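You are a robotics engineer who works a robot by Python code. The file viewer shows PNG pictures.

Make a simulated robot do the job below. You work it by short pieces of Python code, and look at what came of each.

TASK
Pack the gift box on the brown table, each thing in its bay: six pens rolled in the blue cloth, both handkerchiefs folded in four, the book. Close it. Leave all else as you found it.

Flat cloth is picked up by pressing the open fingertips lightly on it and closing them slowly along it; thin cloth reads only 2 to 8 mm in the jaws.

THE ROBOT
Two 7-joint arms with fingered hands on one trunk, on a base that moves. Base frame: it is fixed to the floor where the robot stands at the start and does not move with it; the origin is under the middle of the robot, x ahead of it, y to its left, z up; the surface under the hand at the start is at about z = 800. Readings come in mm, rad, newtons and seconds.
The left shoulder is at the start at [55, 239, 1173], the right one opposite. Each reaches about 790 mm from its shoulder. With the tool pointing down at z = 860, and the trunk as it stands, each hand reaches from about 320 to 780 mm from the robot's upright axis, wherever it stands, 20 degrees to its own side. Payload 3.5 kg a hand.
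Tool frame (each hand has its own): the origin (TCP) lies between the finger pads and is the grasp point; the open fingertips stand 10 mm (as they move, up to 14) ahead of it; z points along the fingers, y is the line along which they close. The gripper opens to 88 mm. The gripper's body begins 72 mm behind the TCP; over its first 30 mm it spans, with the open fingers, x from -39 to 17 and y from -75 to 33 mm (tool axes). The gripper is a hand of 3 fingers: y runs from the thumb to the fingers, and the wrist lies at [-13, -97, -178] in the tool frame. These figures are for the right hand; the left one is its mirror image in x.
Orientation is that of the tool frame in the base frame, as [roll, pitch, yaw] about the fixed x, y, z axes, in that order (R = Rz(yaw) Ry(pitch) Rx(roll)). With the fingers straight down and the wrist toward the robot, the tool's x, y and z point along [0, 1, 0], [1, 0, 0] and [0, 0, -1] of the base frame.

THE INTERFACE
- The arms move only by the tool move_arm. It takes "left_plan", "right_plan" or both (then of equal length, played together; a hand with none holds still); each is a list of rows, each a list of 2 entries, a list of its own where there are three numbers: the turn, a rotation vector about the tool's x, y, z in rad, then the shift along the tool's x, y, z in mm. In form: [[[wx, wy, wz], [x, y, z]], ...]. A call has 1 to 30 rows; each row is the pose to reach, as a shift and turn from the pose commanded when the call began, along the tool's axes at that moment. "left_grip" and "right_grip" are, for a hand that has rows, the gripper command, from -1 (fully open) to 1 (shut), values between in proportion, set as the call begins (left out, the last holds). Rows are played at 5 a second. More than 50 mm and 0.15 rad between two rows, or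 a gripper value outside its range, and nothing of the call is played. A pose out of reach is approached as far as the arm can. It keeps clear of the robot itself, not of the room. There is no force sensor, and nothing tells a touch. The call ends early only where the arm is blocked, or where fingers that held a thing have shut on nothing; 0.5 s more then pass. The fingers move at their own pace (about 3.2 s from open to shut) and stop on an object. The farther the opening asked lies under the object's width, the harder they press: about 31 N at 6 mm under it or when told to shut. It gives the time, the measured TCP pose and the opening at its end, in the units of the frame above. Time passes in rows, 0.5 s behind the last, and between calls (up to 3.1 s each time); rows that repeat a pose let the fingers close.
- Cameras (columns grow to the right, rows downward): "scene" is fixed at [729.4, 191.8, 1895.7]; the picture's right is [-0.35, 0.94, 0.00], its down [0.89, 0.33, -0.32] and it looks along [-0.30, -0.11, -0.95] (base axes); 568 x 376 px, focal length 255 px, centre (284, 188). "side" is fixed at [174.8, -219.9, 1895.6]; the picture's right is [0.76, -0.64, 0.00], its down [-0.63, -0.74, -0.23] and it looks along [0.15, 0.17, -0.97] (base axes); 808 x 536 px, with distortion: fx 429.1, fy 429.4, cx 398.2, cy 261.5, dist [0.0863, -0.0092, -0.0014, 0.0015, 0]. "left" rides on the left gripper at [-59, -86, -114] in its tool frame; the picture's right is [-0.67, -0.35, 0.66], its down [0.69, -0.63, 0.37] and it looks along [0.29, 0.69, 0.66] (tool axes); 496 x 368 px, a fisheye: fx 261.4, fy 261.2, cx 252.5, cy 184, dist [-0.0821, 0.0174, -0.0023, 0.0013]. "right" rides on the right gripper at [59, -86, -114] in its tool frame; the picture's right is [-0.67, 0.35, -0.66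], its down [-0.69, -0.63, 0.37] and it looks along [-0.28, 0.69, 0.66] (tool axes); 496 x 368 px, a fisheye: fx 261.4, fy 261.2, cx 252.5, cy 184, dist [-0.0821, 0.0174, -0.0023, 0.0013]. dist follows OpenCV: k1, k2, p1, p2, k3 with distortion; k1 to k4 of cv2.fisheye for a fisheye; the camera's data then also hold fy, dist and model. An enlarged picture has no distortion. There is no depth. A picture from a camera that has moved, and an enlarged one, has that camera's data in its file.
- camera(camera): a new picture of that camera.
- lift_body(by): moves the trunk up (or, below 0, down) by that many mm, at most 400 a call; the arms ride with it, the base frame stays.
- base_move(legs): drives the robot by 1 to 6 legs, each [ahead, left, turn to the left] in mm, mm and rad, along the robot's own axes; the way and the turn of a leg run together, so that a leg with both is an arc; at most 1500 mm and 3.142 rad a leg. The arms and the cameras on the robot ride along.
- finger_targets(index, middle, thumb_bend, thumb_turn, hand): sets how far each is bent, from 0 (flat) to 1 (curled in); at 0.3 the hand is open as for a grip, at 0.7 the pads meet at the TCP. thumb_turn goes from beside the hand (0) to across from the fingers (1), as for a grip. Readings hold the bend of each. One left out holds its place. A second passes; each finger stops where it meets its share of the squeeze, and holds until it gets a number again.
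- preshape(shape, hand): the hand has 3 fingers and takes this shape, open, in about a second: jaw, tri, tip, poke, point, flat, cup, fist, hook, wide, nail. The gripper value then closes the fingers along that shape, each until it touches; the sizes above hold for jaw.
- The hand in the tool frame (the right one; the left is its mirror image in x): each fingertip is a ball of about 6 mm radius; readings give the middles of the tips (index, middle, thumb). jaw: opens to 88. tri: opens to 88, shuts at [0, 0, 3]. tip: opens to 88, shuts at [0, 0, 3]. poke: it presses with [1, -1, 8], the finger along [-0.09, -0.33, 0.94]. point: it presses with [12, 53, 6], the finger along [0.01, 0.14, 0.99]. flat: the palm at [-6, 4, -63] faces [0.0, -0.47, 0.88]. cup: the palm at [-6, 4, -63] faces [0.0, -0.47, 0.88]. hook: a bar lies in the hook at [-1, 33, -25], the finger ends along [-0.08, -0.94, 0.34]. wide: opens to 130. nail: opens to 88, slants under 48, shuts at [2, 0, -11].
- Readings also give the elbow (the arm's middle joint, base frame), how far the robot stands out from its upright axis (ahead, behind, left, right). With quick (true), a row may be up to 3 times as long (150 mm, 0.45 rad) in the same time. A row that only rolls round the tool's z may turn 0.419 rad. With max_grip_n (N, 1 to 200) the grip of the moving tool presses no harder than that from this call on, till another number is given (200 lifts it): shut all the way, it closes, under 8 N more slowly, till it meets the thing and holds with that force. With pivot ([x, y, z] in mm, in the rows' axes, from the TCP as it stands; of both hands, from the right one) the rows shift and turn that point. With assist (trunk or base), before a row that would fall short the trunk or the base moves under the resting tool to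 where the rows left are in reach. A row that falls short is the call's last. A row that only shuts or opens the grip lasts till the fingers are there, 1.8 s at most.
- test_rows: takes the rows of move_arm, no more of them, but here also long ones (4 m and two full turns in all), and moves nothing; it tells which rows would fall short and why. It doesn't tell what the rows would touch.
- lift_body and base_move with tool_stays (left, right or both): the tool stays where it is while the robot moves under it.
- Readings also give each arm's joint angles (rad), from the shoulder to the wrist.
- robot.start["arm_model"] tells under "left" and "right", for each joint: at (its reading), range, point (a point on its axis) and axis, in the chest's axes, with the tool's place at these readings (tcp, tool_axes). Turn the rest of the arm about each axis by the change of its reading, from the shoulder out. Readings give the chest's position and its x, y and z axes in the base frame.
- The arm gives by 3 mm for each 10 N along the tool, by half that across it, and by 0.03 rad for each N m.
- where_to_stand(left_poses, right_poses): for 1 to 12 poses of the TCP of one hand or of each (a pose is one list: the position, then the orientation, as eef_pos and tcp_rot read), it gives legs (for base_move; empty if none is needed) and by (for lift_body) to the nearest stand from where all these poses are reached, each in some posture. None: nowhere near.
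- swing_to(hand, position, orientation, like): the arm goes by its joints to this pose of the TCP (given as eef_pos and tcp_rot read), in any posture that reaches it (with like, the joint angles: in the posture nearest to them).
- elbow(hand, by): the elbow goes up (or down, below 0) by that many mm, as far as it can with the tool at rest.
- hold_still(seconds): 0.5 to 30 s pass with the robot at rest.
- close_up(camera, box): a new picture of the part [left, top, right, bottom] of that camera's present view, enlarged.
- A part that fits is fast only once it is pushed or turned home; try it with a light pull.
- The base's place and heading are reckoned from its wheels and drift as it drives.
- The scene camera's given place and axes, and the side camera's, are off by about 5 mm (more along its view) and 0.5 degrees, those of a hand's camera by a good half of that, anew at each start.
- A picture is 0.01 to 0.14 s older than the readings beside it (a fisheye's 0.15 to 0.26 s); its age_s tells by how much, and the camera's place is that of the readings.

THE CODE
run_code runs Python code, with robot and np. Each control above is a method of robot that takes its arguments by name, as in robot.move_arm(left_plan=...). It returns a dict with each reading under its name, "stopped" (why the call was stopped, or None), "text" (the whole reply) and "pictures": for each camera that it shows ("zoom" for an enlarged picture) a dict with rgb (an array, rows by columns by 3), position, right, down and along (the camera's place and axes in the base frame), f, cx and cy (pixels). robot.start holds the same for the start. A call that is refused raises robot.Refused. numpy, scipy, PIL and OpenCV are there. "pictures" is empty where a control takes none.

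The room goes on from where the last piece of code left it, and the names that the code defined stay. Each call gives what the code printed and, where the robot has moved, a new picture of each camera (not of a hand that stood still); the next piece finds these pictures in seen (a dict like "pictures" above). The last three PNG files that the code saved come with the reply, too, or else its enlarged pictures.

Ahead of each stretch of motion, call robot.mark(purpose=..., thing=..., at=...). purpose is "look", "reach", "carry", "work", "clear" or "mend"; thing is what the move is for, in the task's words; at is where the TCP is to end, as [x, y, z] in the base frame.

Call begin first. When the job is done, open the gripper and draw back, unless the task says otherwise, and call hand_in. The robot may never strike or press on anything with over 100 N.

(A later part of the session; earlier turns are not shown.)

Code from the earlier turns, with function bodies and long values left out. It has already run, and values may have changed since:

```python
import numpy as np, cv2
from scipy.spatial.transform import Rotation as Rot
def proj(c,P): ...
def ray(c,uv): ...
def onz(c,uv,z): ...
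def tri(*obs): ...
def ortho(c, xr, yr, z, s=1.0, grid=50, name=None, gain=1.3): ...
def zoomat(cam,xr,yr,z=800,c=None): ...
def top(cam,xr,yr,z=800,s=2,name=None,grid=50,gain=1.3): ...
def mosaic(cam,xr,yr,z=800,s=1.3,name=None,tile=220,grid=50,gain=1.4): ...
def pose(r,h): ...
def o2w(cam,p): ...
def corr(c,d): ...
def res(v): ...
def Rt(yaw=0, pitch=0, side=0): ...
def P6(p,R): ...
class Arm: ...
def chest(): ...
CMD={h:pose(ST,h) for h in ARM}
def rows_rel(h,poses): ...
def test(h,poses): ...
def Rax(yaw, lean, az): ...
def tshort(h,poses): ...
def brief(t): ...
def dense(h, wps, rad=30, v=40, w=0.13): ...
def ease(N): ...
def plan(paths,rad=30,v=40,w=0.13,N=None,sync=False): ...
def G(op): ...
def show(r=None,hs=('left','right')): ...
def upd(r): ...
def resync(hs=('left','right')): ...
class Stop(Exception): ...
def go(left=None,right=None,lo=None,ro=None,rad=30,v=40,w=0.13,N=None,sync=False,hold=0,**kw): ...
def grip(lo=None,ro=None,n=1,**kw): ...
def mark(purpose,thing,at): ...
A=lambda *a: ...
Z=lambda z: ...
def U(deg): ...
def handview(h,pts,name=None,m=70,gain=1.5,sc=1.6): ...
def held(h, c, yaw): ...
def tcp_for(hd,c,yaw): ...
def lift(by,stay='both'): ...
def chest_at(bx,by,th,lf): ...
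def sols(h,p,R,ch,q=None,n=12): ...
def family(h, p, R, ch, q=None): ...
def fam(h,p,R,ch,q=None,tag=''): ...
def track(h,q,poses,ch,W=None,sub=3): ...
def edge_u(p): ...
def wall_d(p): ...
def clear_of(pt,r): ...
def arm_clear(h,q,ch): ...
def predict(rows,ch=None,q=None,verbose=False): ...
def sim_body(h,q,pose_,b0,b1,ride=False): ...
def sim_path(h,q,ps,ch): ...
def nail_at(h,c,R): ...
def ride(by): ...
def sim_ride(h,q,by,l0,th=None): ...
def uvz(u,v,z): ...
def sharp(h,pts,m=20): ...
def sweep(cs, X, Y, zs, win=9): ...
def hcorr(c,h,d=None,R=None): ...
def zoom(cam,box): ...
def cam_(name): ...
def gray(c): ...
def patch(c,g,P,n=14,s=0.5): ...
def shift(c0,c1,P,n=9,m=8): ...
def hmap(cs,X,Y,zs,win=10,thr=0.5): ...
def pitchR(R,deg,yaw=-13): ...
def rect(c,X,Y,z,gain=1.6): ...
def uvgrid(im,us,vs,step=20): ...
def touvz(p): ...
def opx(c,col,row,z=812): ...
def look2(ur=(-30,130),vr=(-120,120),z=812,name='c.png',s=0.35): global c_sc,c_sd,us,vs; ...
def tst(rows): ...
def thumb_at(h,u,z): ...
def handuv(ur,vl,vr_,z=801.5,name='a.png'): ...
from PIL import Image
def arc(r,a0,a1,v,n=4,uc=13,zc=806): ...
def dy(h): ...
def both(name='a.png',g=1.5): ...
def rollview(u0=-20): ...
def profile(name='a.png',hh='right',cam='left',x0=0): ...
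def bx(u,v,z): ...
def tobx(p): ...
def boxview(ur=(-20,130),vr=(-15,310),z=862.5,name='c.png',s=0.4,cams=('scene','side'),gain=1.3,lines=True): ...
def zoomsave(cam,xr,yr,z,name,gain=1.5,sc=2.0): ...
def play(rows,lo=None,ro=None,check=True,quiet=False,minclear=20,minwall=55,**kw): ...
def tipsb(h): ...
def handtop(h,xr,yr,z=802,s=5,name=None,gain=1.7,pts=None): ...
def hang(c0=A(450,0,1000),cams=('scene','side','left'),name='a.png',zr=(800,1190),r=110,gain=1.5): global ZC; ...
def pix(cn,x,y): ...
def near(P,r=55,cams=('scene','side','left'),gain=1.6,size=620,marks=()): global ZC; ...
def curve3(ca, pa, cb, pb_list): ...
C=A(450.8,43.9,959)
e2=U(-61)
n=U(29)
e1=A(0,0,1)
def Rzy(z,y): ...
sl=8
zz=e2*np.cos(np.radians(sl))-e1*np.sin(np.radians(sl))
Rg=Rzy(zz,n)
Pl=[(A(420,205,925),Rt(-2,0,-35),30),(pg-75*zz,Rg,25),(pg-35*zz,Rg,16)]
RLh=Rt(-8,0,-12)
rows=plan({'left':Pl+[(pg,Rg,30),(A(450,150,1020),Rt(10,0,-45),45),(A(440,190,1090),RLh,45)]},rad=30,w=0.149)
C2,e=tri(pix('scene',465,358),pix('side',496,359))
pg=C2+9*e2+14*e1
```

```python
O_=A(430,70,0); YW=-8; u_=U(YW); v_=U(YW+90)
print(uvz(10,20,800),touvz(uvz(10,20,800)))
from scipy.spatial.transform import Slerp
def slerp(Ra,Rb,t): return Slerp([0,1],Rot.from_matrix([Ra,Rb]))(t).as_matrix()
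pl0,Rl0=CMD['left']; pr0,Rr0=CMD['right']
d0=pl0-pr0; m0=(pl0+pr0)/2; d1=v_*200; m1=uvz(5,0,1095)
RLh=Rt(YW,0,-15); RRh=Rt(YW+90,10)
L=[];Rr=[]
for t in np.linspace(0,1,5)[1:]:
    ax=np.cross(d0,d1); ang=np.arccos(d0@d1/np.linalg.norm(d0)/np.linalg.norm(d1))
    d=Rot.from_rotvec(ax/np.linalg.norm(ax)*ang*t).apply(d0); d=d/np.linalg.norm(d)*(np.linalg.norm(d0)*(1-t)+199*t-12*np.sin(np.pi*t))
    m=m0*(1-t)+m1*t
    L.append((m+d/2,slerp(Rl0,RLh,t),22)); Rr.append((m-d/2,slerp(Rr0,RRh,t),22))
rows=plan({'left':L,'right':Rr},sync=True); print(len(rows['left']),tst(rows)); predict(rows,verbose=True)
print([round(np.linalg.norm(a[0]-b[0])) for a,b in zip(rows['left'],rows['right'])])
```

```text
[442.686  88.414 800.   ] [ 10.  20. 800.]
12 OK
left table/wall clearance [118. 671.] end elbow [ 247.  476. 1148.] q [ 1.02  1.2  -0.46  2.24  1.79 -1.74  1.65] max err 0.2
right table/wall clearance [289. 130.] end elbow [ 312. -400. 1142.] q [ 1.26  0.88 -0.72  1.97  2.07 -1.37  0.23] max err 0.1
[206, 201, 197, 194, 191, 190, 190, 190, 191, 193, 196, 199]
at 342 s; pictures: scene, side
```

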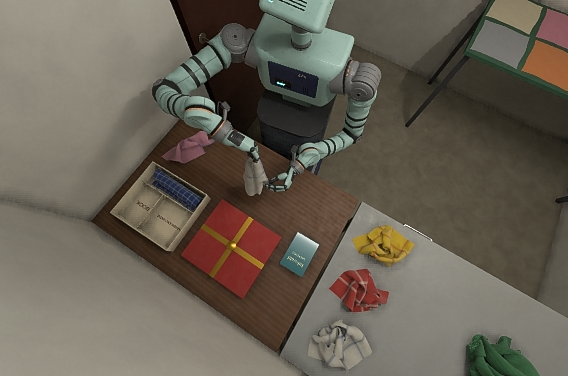

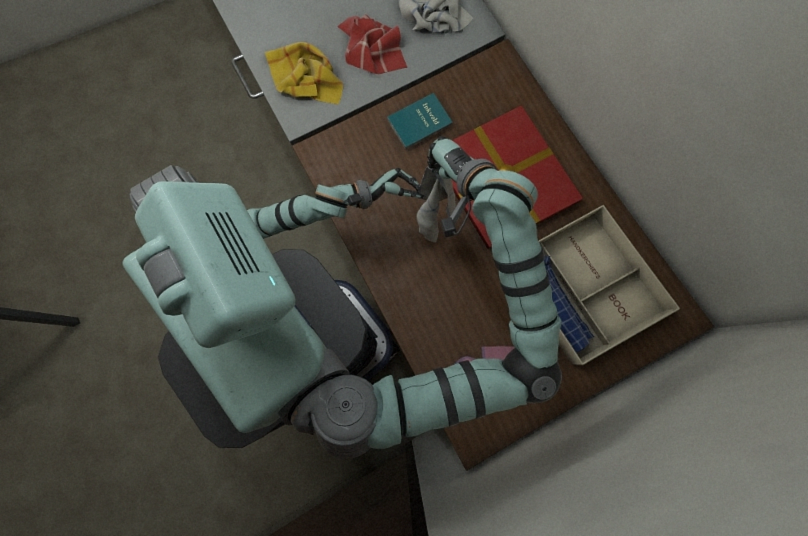

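```python
def spread(m1,RLh,RRh,dist=199,sp=22):
    pl0,Rl0=CMD['left']; pr0,Rr0=CMD['right']
    d0=pl0-pr0; m0=(pl0+pr0)/2; d1=v_*200; L=[];Rr=[]
    for t in np.linspace(0,1,5)[1:]:
        ax=np.cross(d0,d1); ang=np.arccos(d0@d1/np.linalg.norm(d0)/np.linalg.norm(d1))
        d=Rot.from_rotvec(ax/np.linalg.norm(ax)*ang*t).apply(d0); d=d/np.linalg.norm(d)*(np.linalg.norm(d0)*(1-t)+dist*t-12*np.sin(np.pi*t))
        m=m0*(1-t)+m1*t
        L.append((m+d/2,slerp(Rl0,RLh,t),sp)); Rr.append((m-d/2,slerp(Rr0,RRh,t),sp))
    return L,Rr
for uu,RLh in[(-40,Rt(YW,0,-20)),(-30,Rt(YW,-8,-20))]:
    L,Rr=spread(uvz(uu,12,1085),RLh,RRh)
    rows=plan({'left':L,'right':Rr},sync=True); print(len(rows['left']),tst(rows)); predict(rows,verbose=True)
print(robot.start['arm_model']['left']['range'])
```

```text
12 OK
left table/wall clearance [119. 672.] end elbow [ 189.  512. 1160.] q [ 0.8   1.39 -0.31  2.39  1.79 -1.5   1.59] max err 0.2
right table/wall clearance [287. 129.] end elbow [ 312. -399. 1140.] q [ 1.26  0.88 -0.76  2.14  1.95 -1.32  0.39] max err 0.1
12 OK
left table/wall clearance [119. 672.] end elbow [ 215.  499. 1162.] q [ 0.94  1.33 -0.41  2.26  1.96 -1.64  1.61] max err 0.3
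right table/wall clearance [286. 131.] end elbow [ 313. -398. 1139.] q [ 1.26  0.87 -0.75  2.1   1.97 -1.32  0.35] max err 0.1
[[-1.15192, 2.96706], [-0.40143, 2.56563], [-2.56563, 2.56563], [0.03491, 2.51327], [-2.86234, 2.86234], [-2.86234, 2.86234], [-3.00197, 3.00197]]
at 342 s; pictures: scene, side
```

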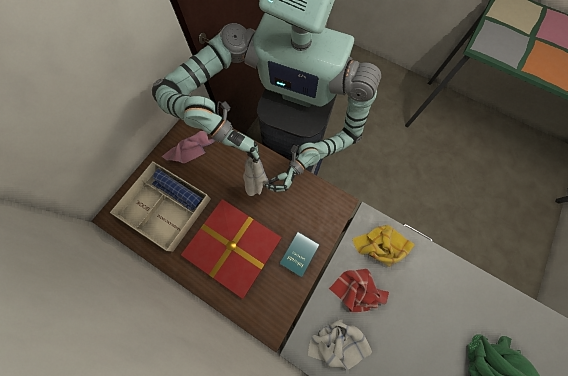

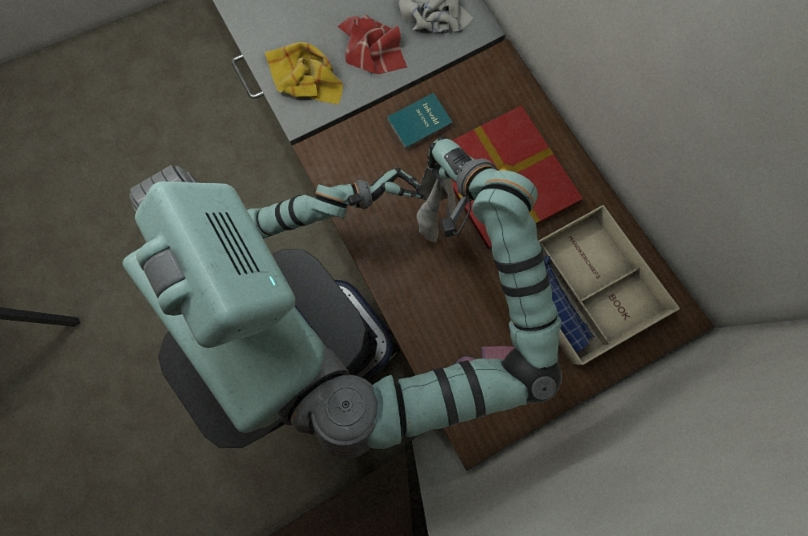

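```python
RLh=Rt(YW,-4,-20)
L,Rr=spread(uvz(-40,12,1085),RLh,RRh,sp=18)
mark('work','white handkerchief',L[-1][0])
go(left=L,right=Rr,sync=True,w=0.11)
print(dy('left'),dy('right'))
def sheet(u0,name='a.png',vr=(-150,150),zr=(800,1110),cams=('scene','side'),s=.5,gain=1.4):
    vs=np.arange(vr[1],vr[0],-s); zs=np.arange(zr[1],zr[0],-s); VV,ZZ=np.meshgrid(vs,zs)
    P=O_+u0*u_+VV[...,None]*v_+ZZ[...,None]*A(0,0,1); ims=[]
    for cn in cams:
        c=cam_(cn); uv=proj(c,np.array([uvz(u0,v,z) for v in vr for z in zr])); H,W=c['rgb'].shape[:2]
        z=zoom(cn,[max(0,uv[:,0].min()),max(0,uv[:,1].min()),min(W,uv[:,0].max()),min(H,uv[:,1].max())])
        q=proj(z,P).astype(np.float32); im=np.clip(cv2.remap(z['rgb'],q[...,0],q[...,1],cv2.INTER_CUBIC)*gain,0,255).astype(np.uint8)
        ims.append(uvgrid(im,zs,vs,step=40))
    Image.fromarray(np.hstack(ims)).save(name)
hang(uvz(-40,0,0),cams=('scene','side'),zr=(800,1100),r=150)
sheet(-40,'c.png')
```

```text
left p [ 405.1  185.5 1085.7] err [-0.8 -0.5  0.7] rot 0.006 open 0.0 elbow [196.0, 509.0, 1167.0] q [0.86, 1.39, -0.36, 2.35, 1.88, -1.54, 1.6] 
    tips [[406.7, 180.0, 1083.8], [404.9, 192.6, 1078.9], [400.8, 185.7, 1081.7]]
right p [ 377.5  -11.  1084.4] err [-0.7  0.1 -0.6] rot 0.006 open 0.0 elbow [311.0, -399.0, 1137.0] q [1.25, 0.87, -0.75, 2.15, 1.94, -1.33, 0.4] 
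    tips [[372.6, -9.5, 1081.4], [386.4, -9.5, 1081.2], [377.0, -16.7, 1081.0]]
t 345.1 stopped None chest [4.9, 0.3, 1178.1]
(np.float64(4.9), np.float64(13.2)) (np.float64(7.4), np.float64(13.7))
at 347 s; pictures: scene, right, left, side, a.png, b.png, c.png
```

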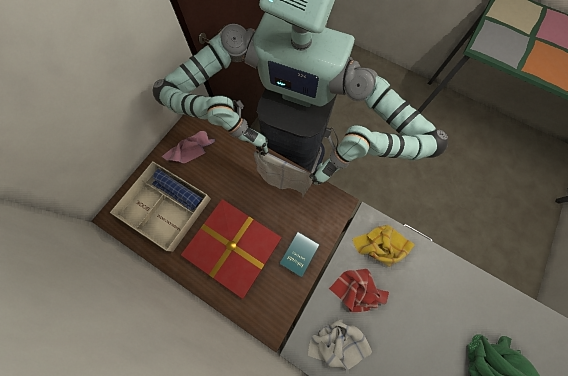

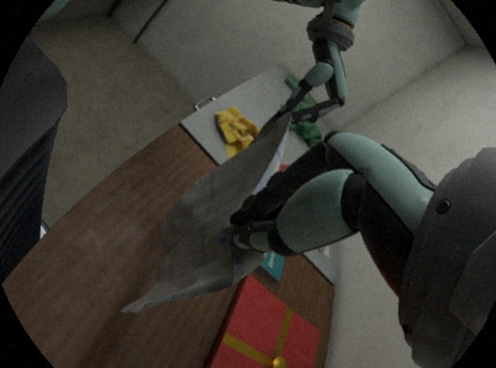

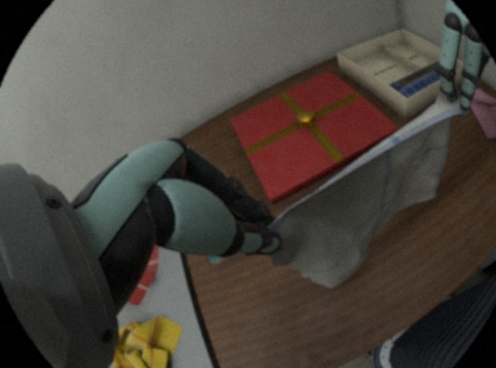

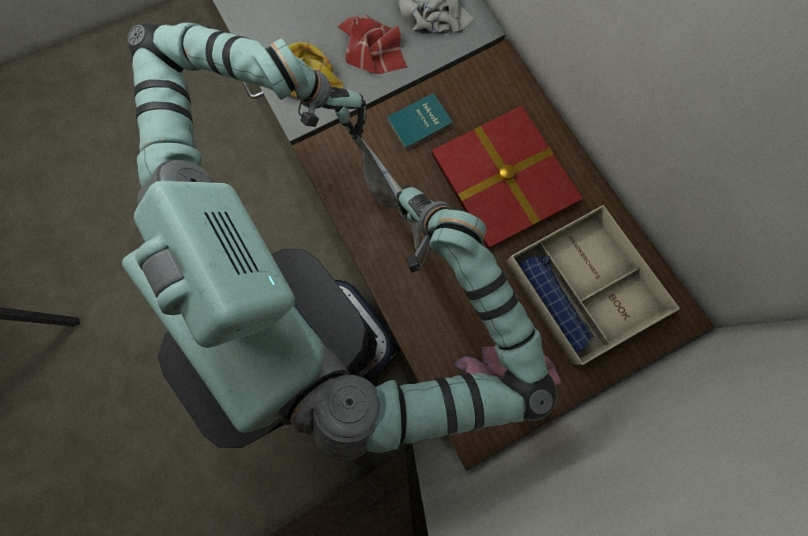

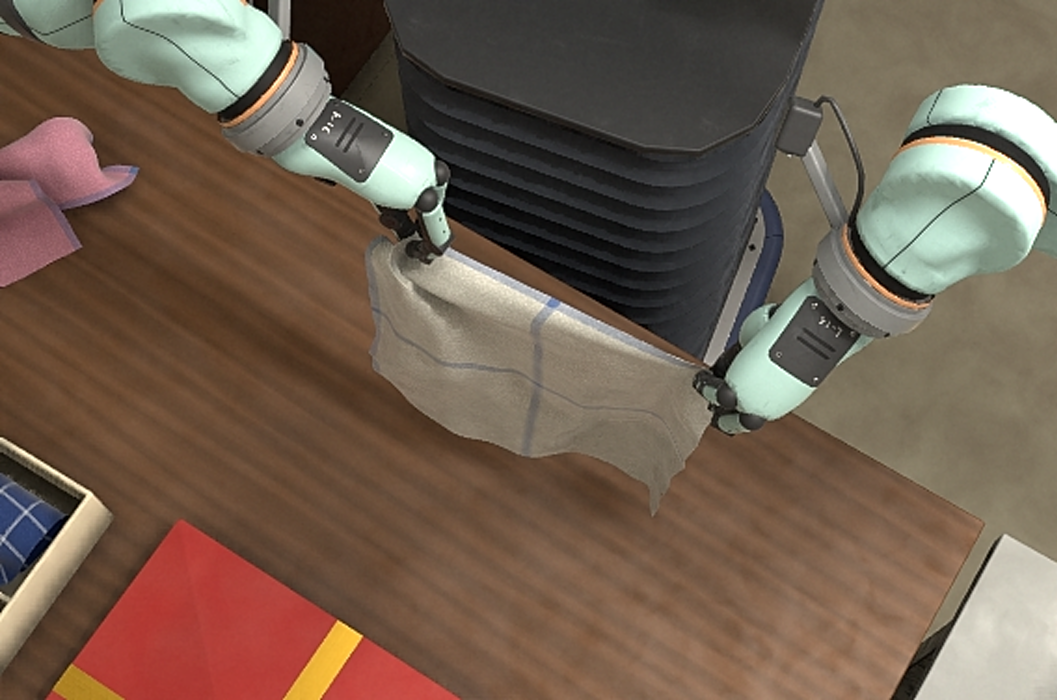

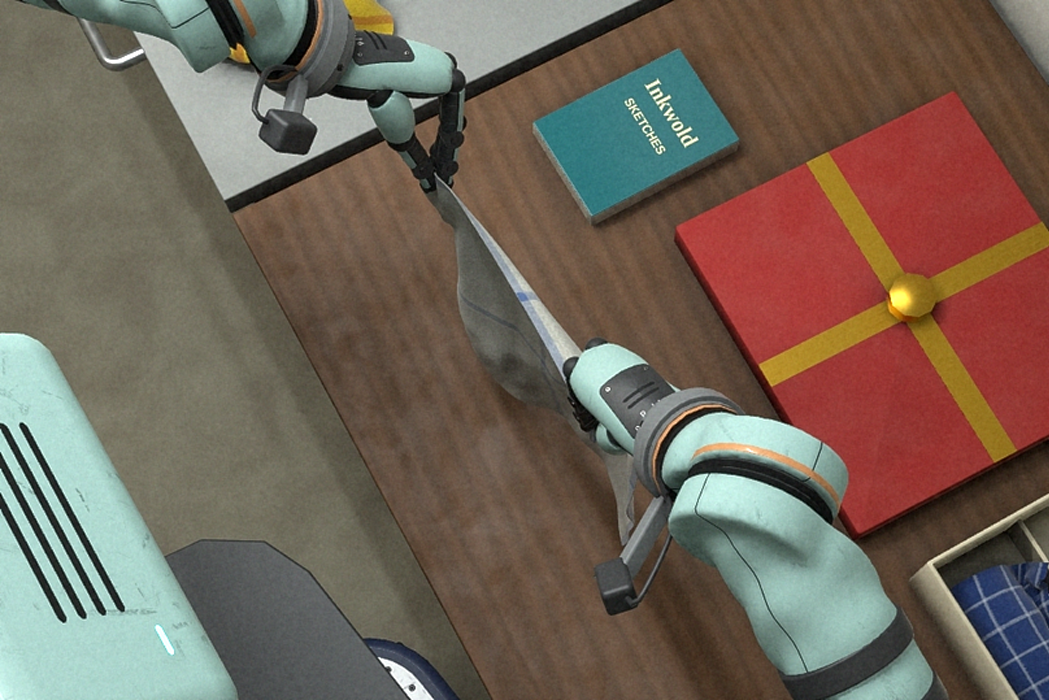

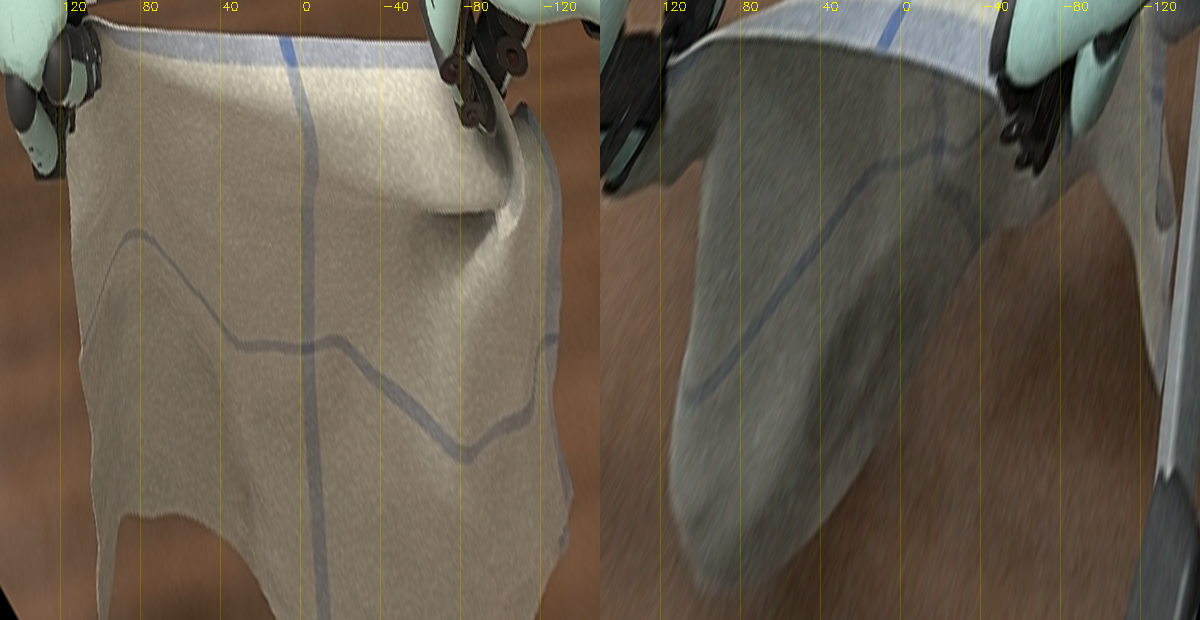

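```python
hang(uvz(-40,0,0),cams=('scene','left','right'),zr=(800,1000),r=150,gain=1.9)
```

```text
at 347 s; pictures: a.png, b.png, c.png
```

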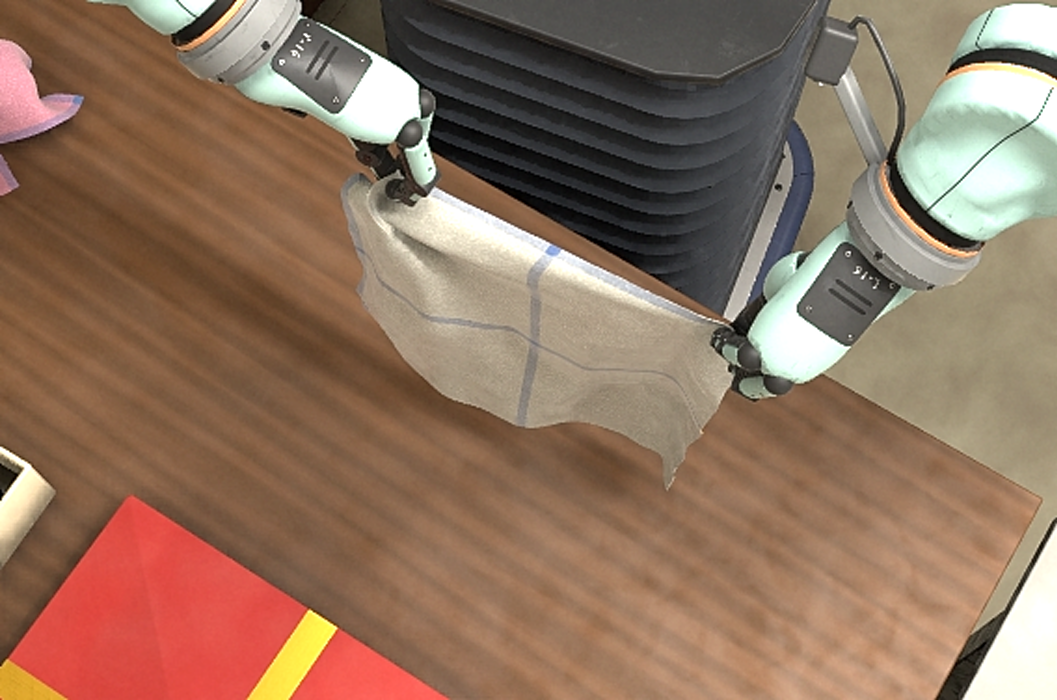

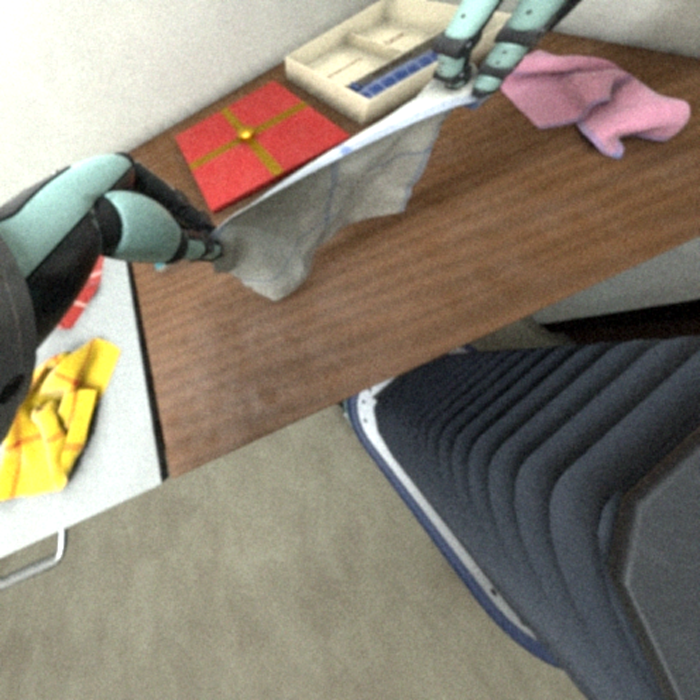

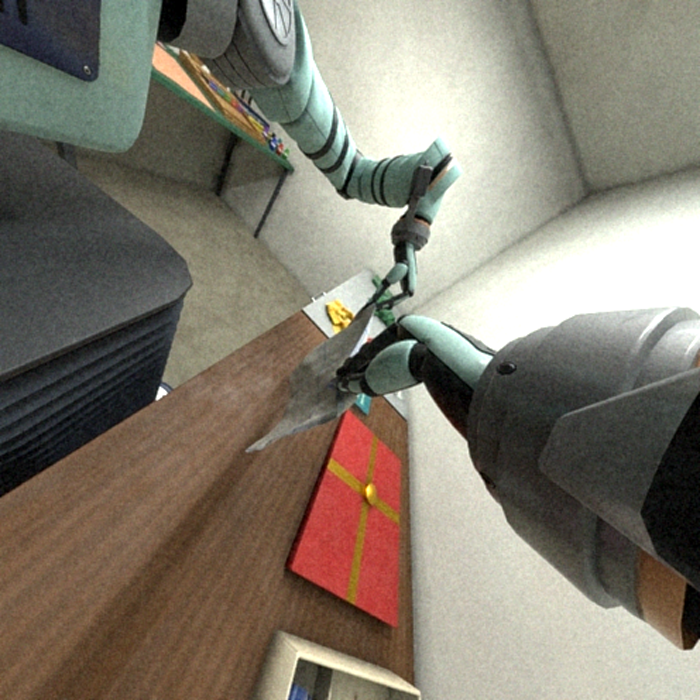

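```python
P,e=tri(pix('scene',358,292),pix('left',404,211),pix('right',247,451)); print('BR',touvz(P),e)
z=ZC['scene']
for nm,q in[('BR',(358,292)),('mid',(521,427)),('BLtip',(668,490)),('BL2',(702,433)),('wave',(665,455))]:
    print(nm,[touvz(onz(z,np.array(q)/z['s'],zz)).round(0) for zz in(825,840)])
P,e=tri(pix('scene',663,455),pix('left',280,299)); print('wave',touvz(P),e)
near(uvz(-35,105,850),50,cams=('scene','left','side'),gain=1.8,size=560)
```

```text
BR [ -34.9 -122.9  876.1] [7.6, 5.4, 3.0]
BR [array([ -51., -146.,  825.]), array([ -47., -141.,  840.])]
mid [array([-21.,  -2., 825.]), array([-16.,   0., 840.])]
BLtip [array([-29., 103., 825.]), array([-25., 104., 840.])]
BL2 [array([-75., 105., 825.]), array([-70., 106., 840.])]
wave [array([-50.,  90., 825.]), array([-45.,  91., 840.])]
wave [-45.4  84.8 835.4] [5.1, 5.1]
at 347 s; pictures: a.png, b.png, c.png
```

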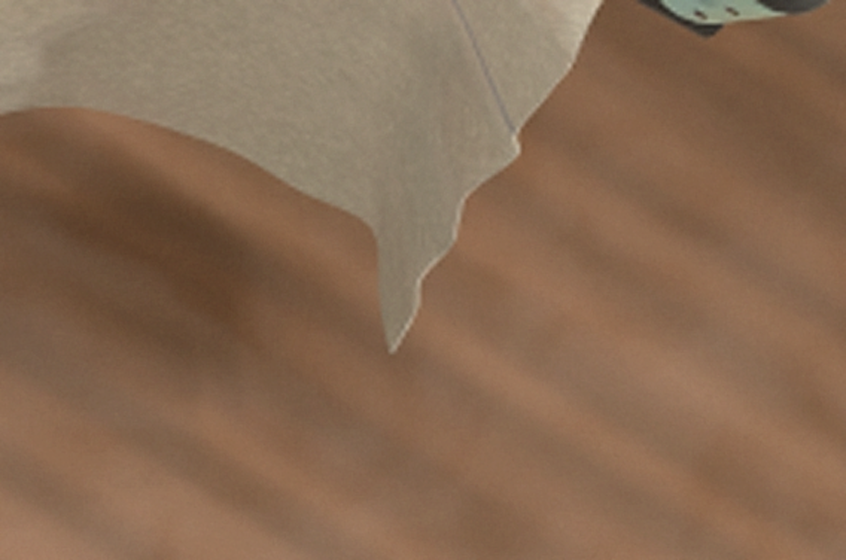

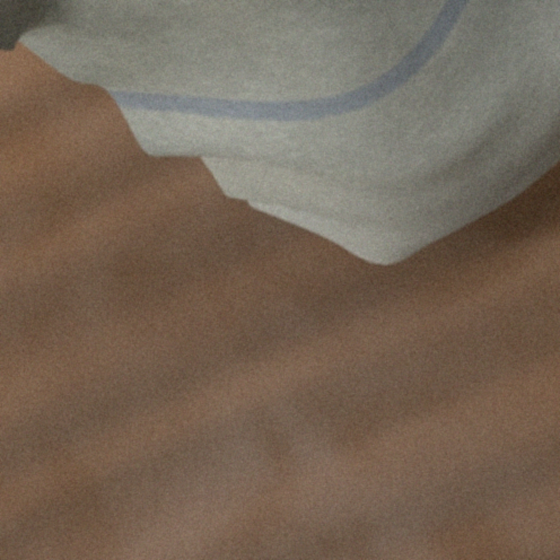

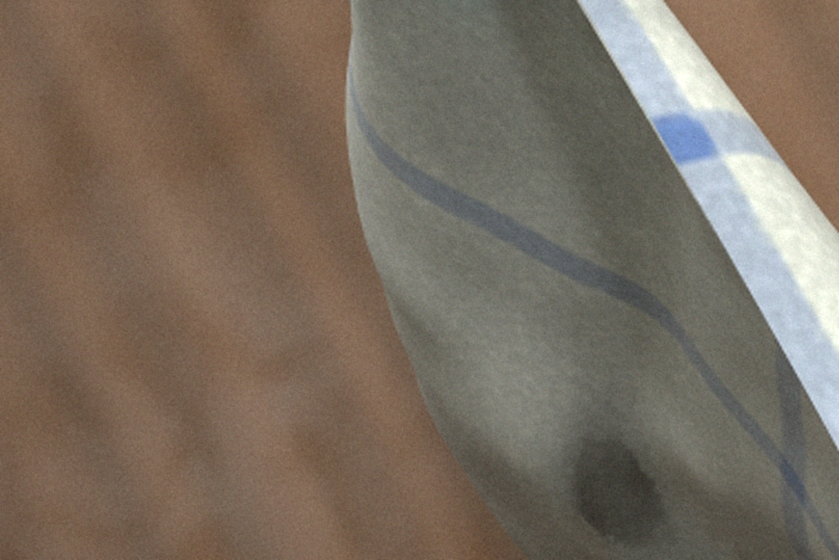

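```python
VL,VR=12+99.5,12-99.5
def two(pts,RL=None,RR=None,sp=16,dl=(0,0,0),dr=(0,0,0),**kw):
    n=len(pts); Rl0=CMD['left'][1]; Rr0=CMD['right'][1]
    L=[(uvz(u+dl[0],VL+dl[1],z+dl[2]),None if RL is None else slerp(Rl0,RL,(i+1)/n),sp) for i,(u,z) in enumerate(pts)]
    Rr=[(uvz(u+dr[0],VR+dr[1],z+dr[2]),None if RR is None else slerp(Rr0,RR,(i+1)/n),sp) for i,(u,z) in enumerate(pts)]
    return go(left=L,right=Rr,sync=True,**kw)
mark('work','white handkerchief',uvz(110,VL,905))
two([(-52,1062),(-38,1046),(-5,1018),(35,980)],RL=Rt(YW,-8,-16),sp=14,rad=15)
print(dy('left'),dy('right'))
look2((-110,90),(-160,160),z=802,s=0.45); both(g=1.6)
```

```text
left p [480.  175.3 979.6] err [-0.2 -0.2 -0.4] rot 0.002 open 0.0 elbow [242.0, 465.0, 1091.0] q [0.85, 1.08, -0.6, 2.06, 1.58, -1.56, 1.44] 
    tips [[481.5, 170.0, 977.2], [479.5, 182.9, 973.5], [475.5, 175.8, 975.9]]
right p [452.1 -21.2 979.5] err [-0.4  0.3 -0.5] rot 0.003 open 0.0 elbow [298.0, -386.0, 1070.0] q [1.05, 0.75, -0.8, 1.85, 1.84, -1.25, -0.0] 
    tips [[447.2, -19.7, 976.5], [461.0, -19.7, 976.2], [451.6, -26.9, 976.1]]
t 349.9 stopped None chest [5.0, 0.3, 1178.0]
(np.float64(4.9), np.float64(13.2)) (np.float64(7.4), np.float64(13.7))
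at 350 s; pictures: scene, right, left, side, c.png, a.png
```

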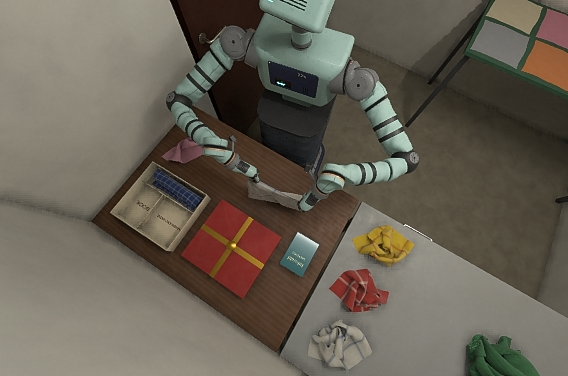

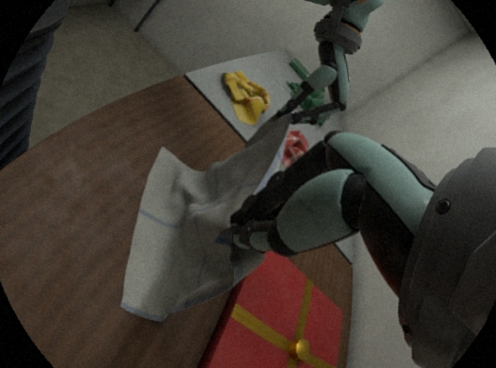

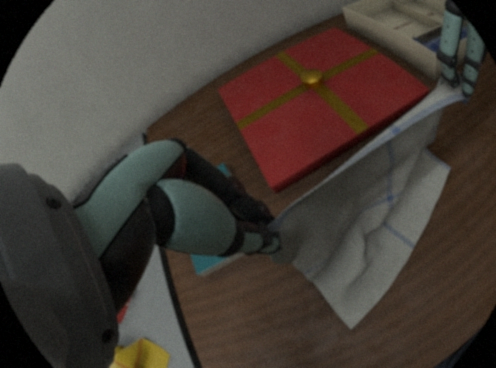

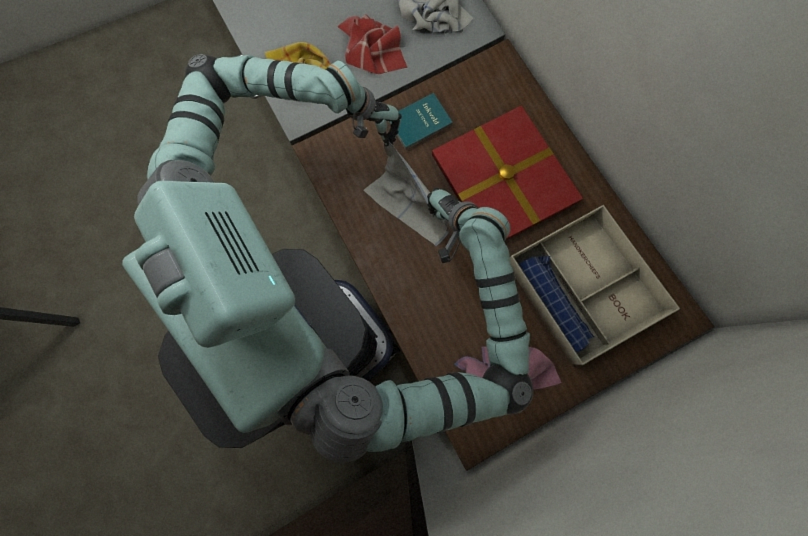

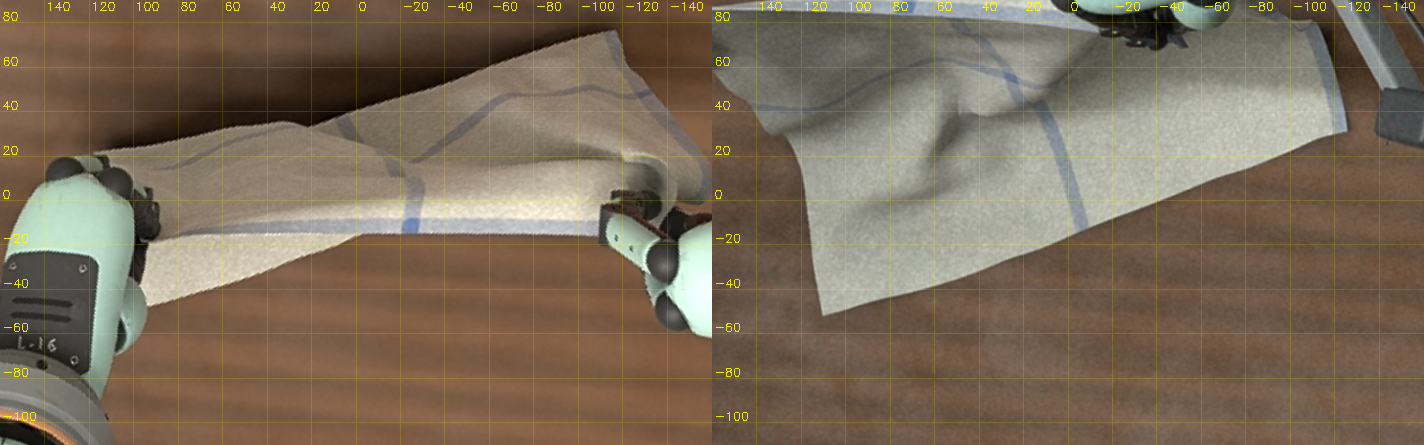

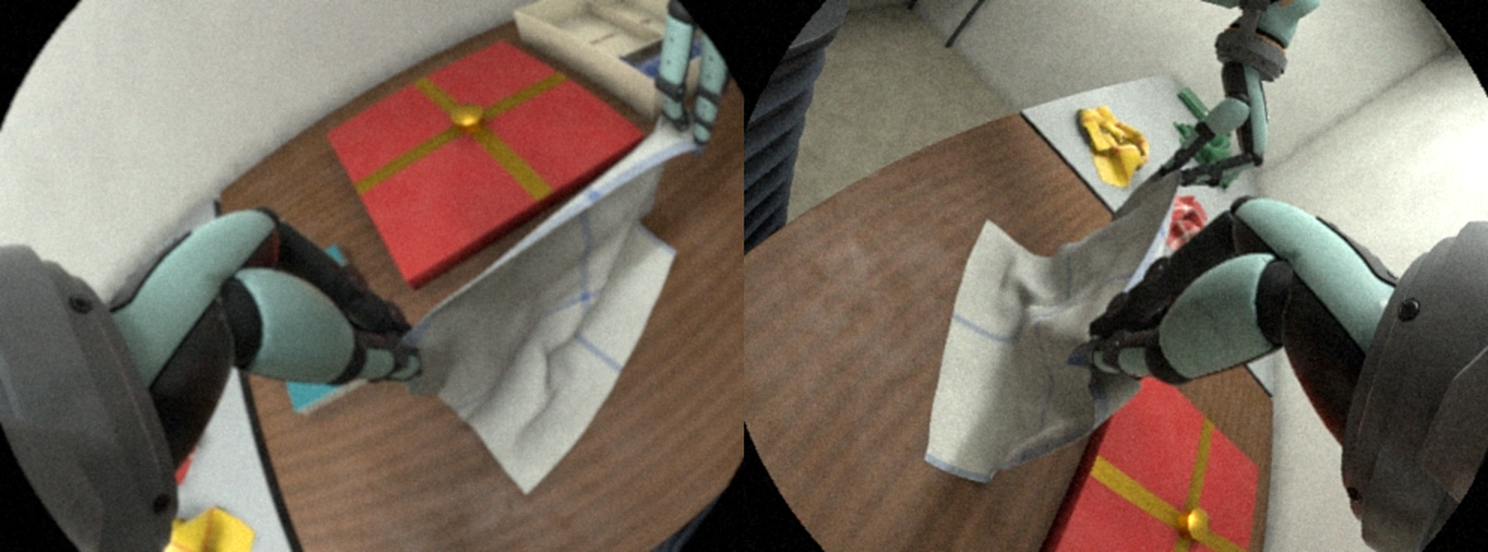

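```python
mark('mend','white handkerchief',uvz(10,VL,985))
RL1=Rt(YW-5,-14,-16); RR1=Rax(YW+90,0,0)@np.eye(3)
RR1=pitchR(Rt(YW+90,10),-20,YW)
print(RR1[:,2])
L=[(uvz(-15,110,1028),RL1,22),(uvz(-72,109,1056),RL1,16),(uvz(-72,109,1056),RL1,16)]
Rr=[(uvz(-35,-86,1028),slerp(CMD['right'][1],RR1,.6),22),(uvz(-98,-86,1050),RR1,16),(uvz(-98,-86,1050),RR1,16)]
rows=plan({'left':L[:2],'right':Rr[:2]},sync=True); print(len(rows['left']),tst(rows)); predict(rows,verbose=True)
go(left=L[:2],right=Rr[:2],sync=True,hold=2)
print(dy('left'),dy('right'))
look2((-150,50),(-160,160),z=802,s=0.45); both(g=1.6)
```

```text
[-0.309  0.219 -0.925]
10 OK
left table/wall clearance [257. 785.] end elbow [ 204.  505. 1172.] q [ 0.93  1.39 -0.49  2.35  2.03 -1.64  1.57] max err 0.2
right table/wall clearance [221. 129.] end elbow [ 302. -402. 1109.] q [ 1.15  0.85 -0.81  2.17  2.08 -1.24  0.46] max err 0.3
left p [ 373.7  187.3 1055.6] err [-0.2 -0.7 -0.4] rot 0.004 open 0.0 elbow [203.0, 506.0, 1172.0] q [0.93, 1.4, -0.49, 2.36, 2.02, -1.64, 1.58] 
    tips [[374.5, 181.9, 1053.0], [373.2, 195.0, 1049.6], [368.9, 188.3, 1052.4]]
right p [ 321.1   -1.  1049.5] err [ 0.1  0.5 -0.5] rot 0.004 open 0.0 elbow [303.0, -402.0, 1106.0] q [1.15, 0.85, -0.81, 2.17, 2.07, -1.24, 0.48] 
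    tips [[315.5, 0.6, 1048.4], [328.4, 0.7, 1043.5], [319.4, -6.5, 1046.2]]
t 352.7 stopped None chest [5.4, 0.3, 1176.7]
(np.float64(4.9), np.float64(13.2)) (np.float64(7.4), np.float64(13.7))
at 354 s; pictures: scene, right, left, side, c.png, a.png
```

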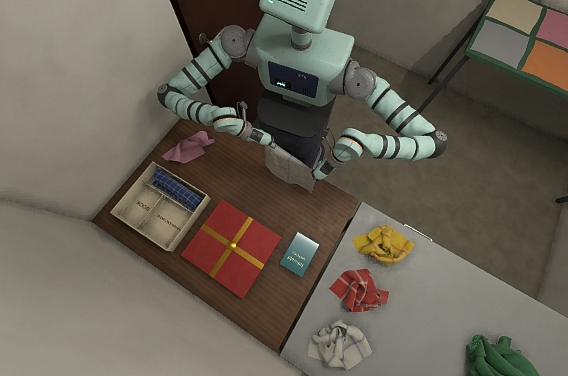

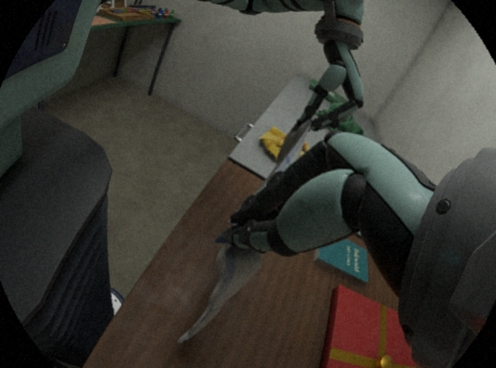

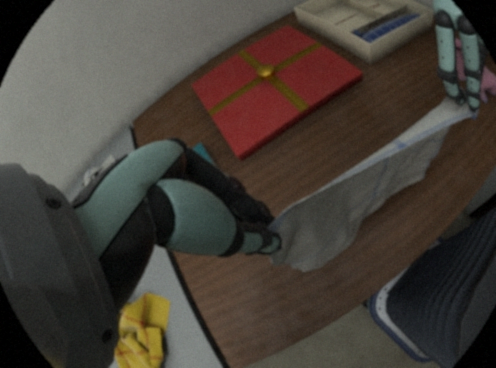

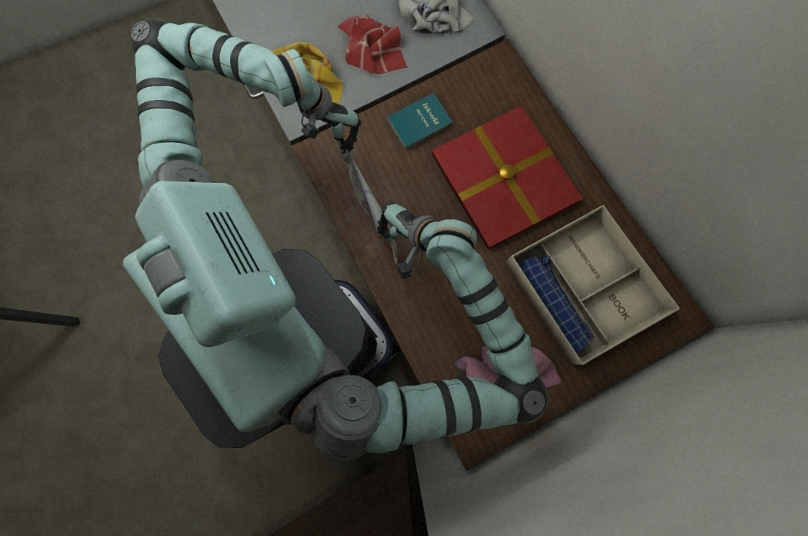

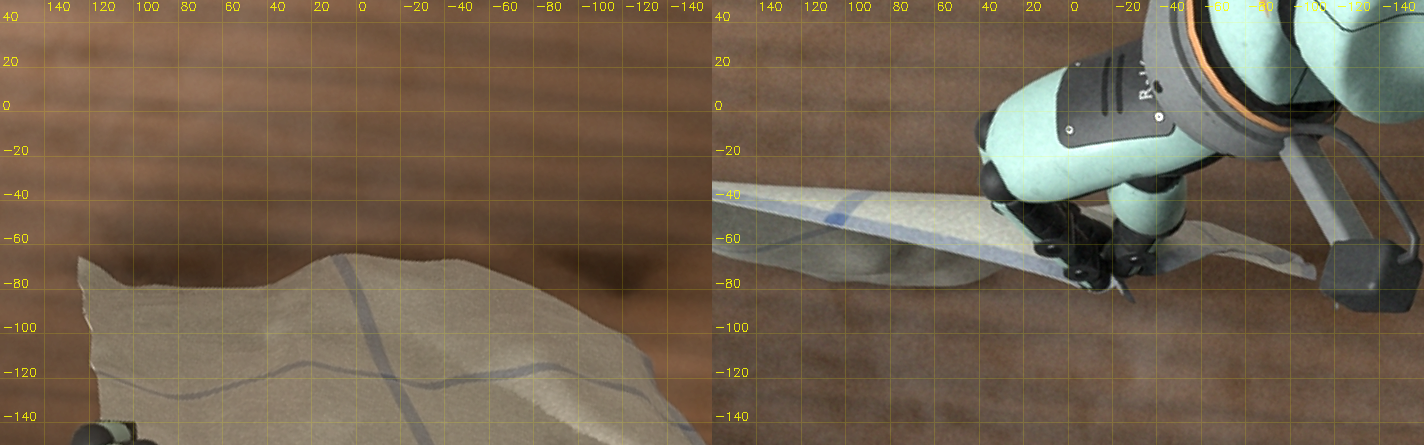

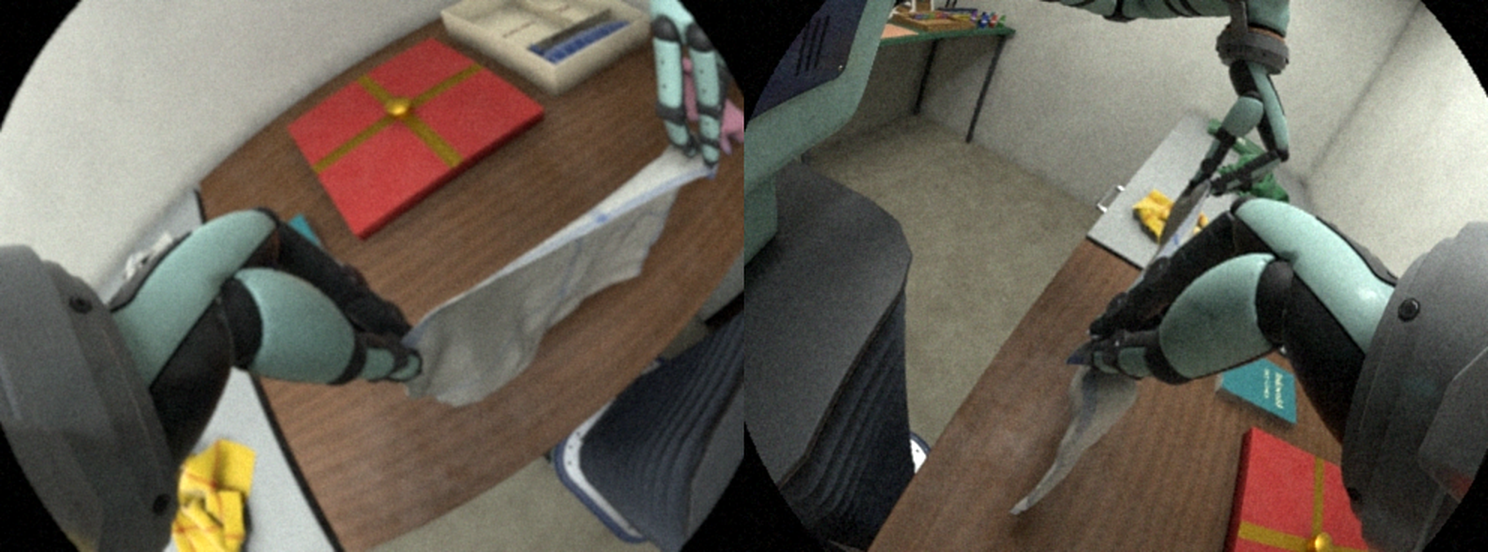

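```python
near(uvz(-75,-105,950),135,cams=('scene','right','left'),gain=1.8,size=900)
```

```text
at 355 s; pictures: a.png, b.png, c.png
```

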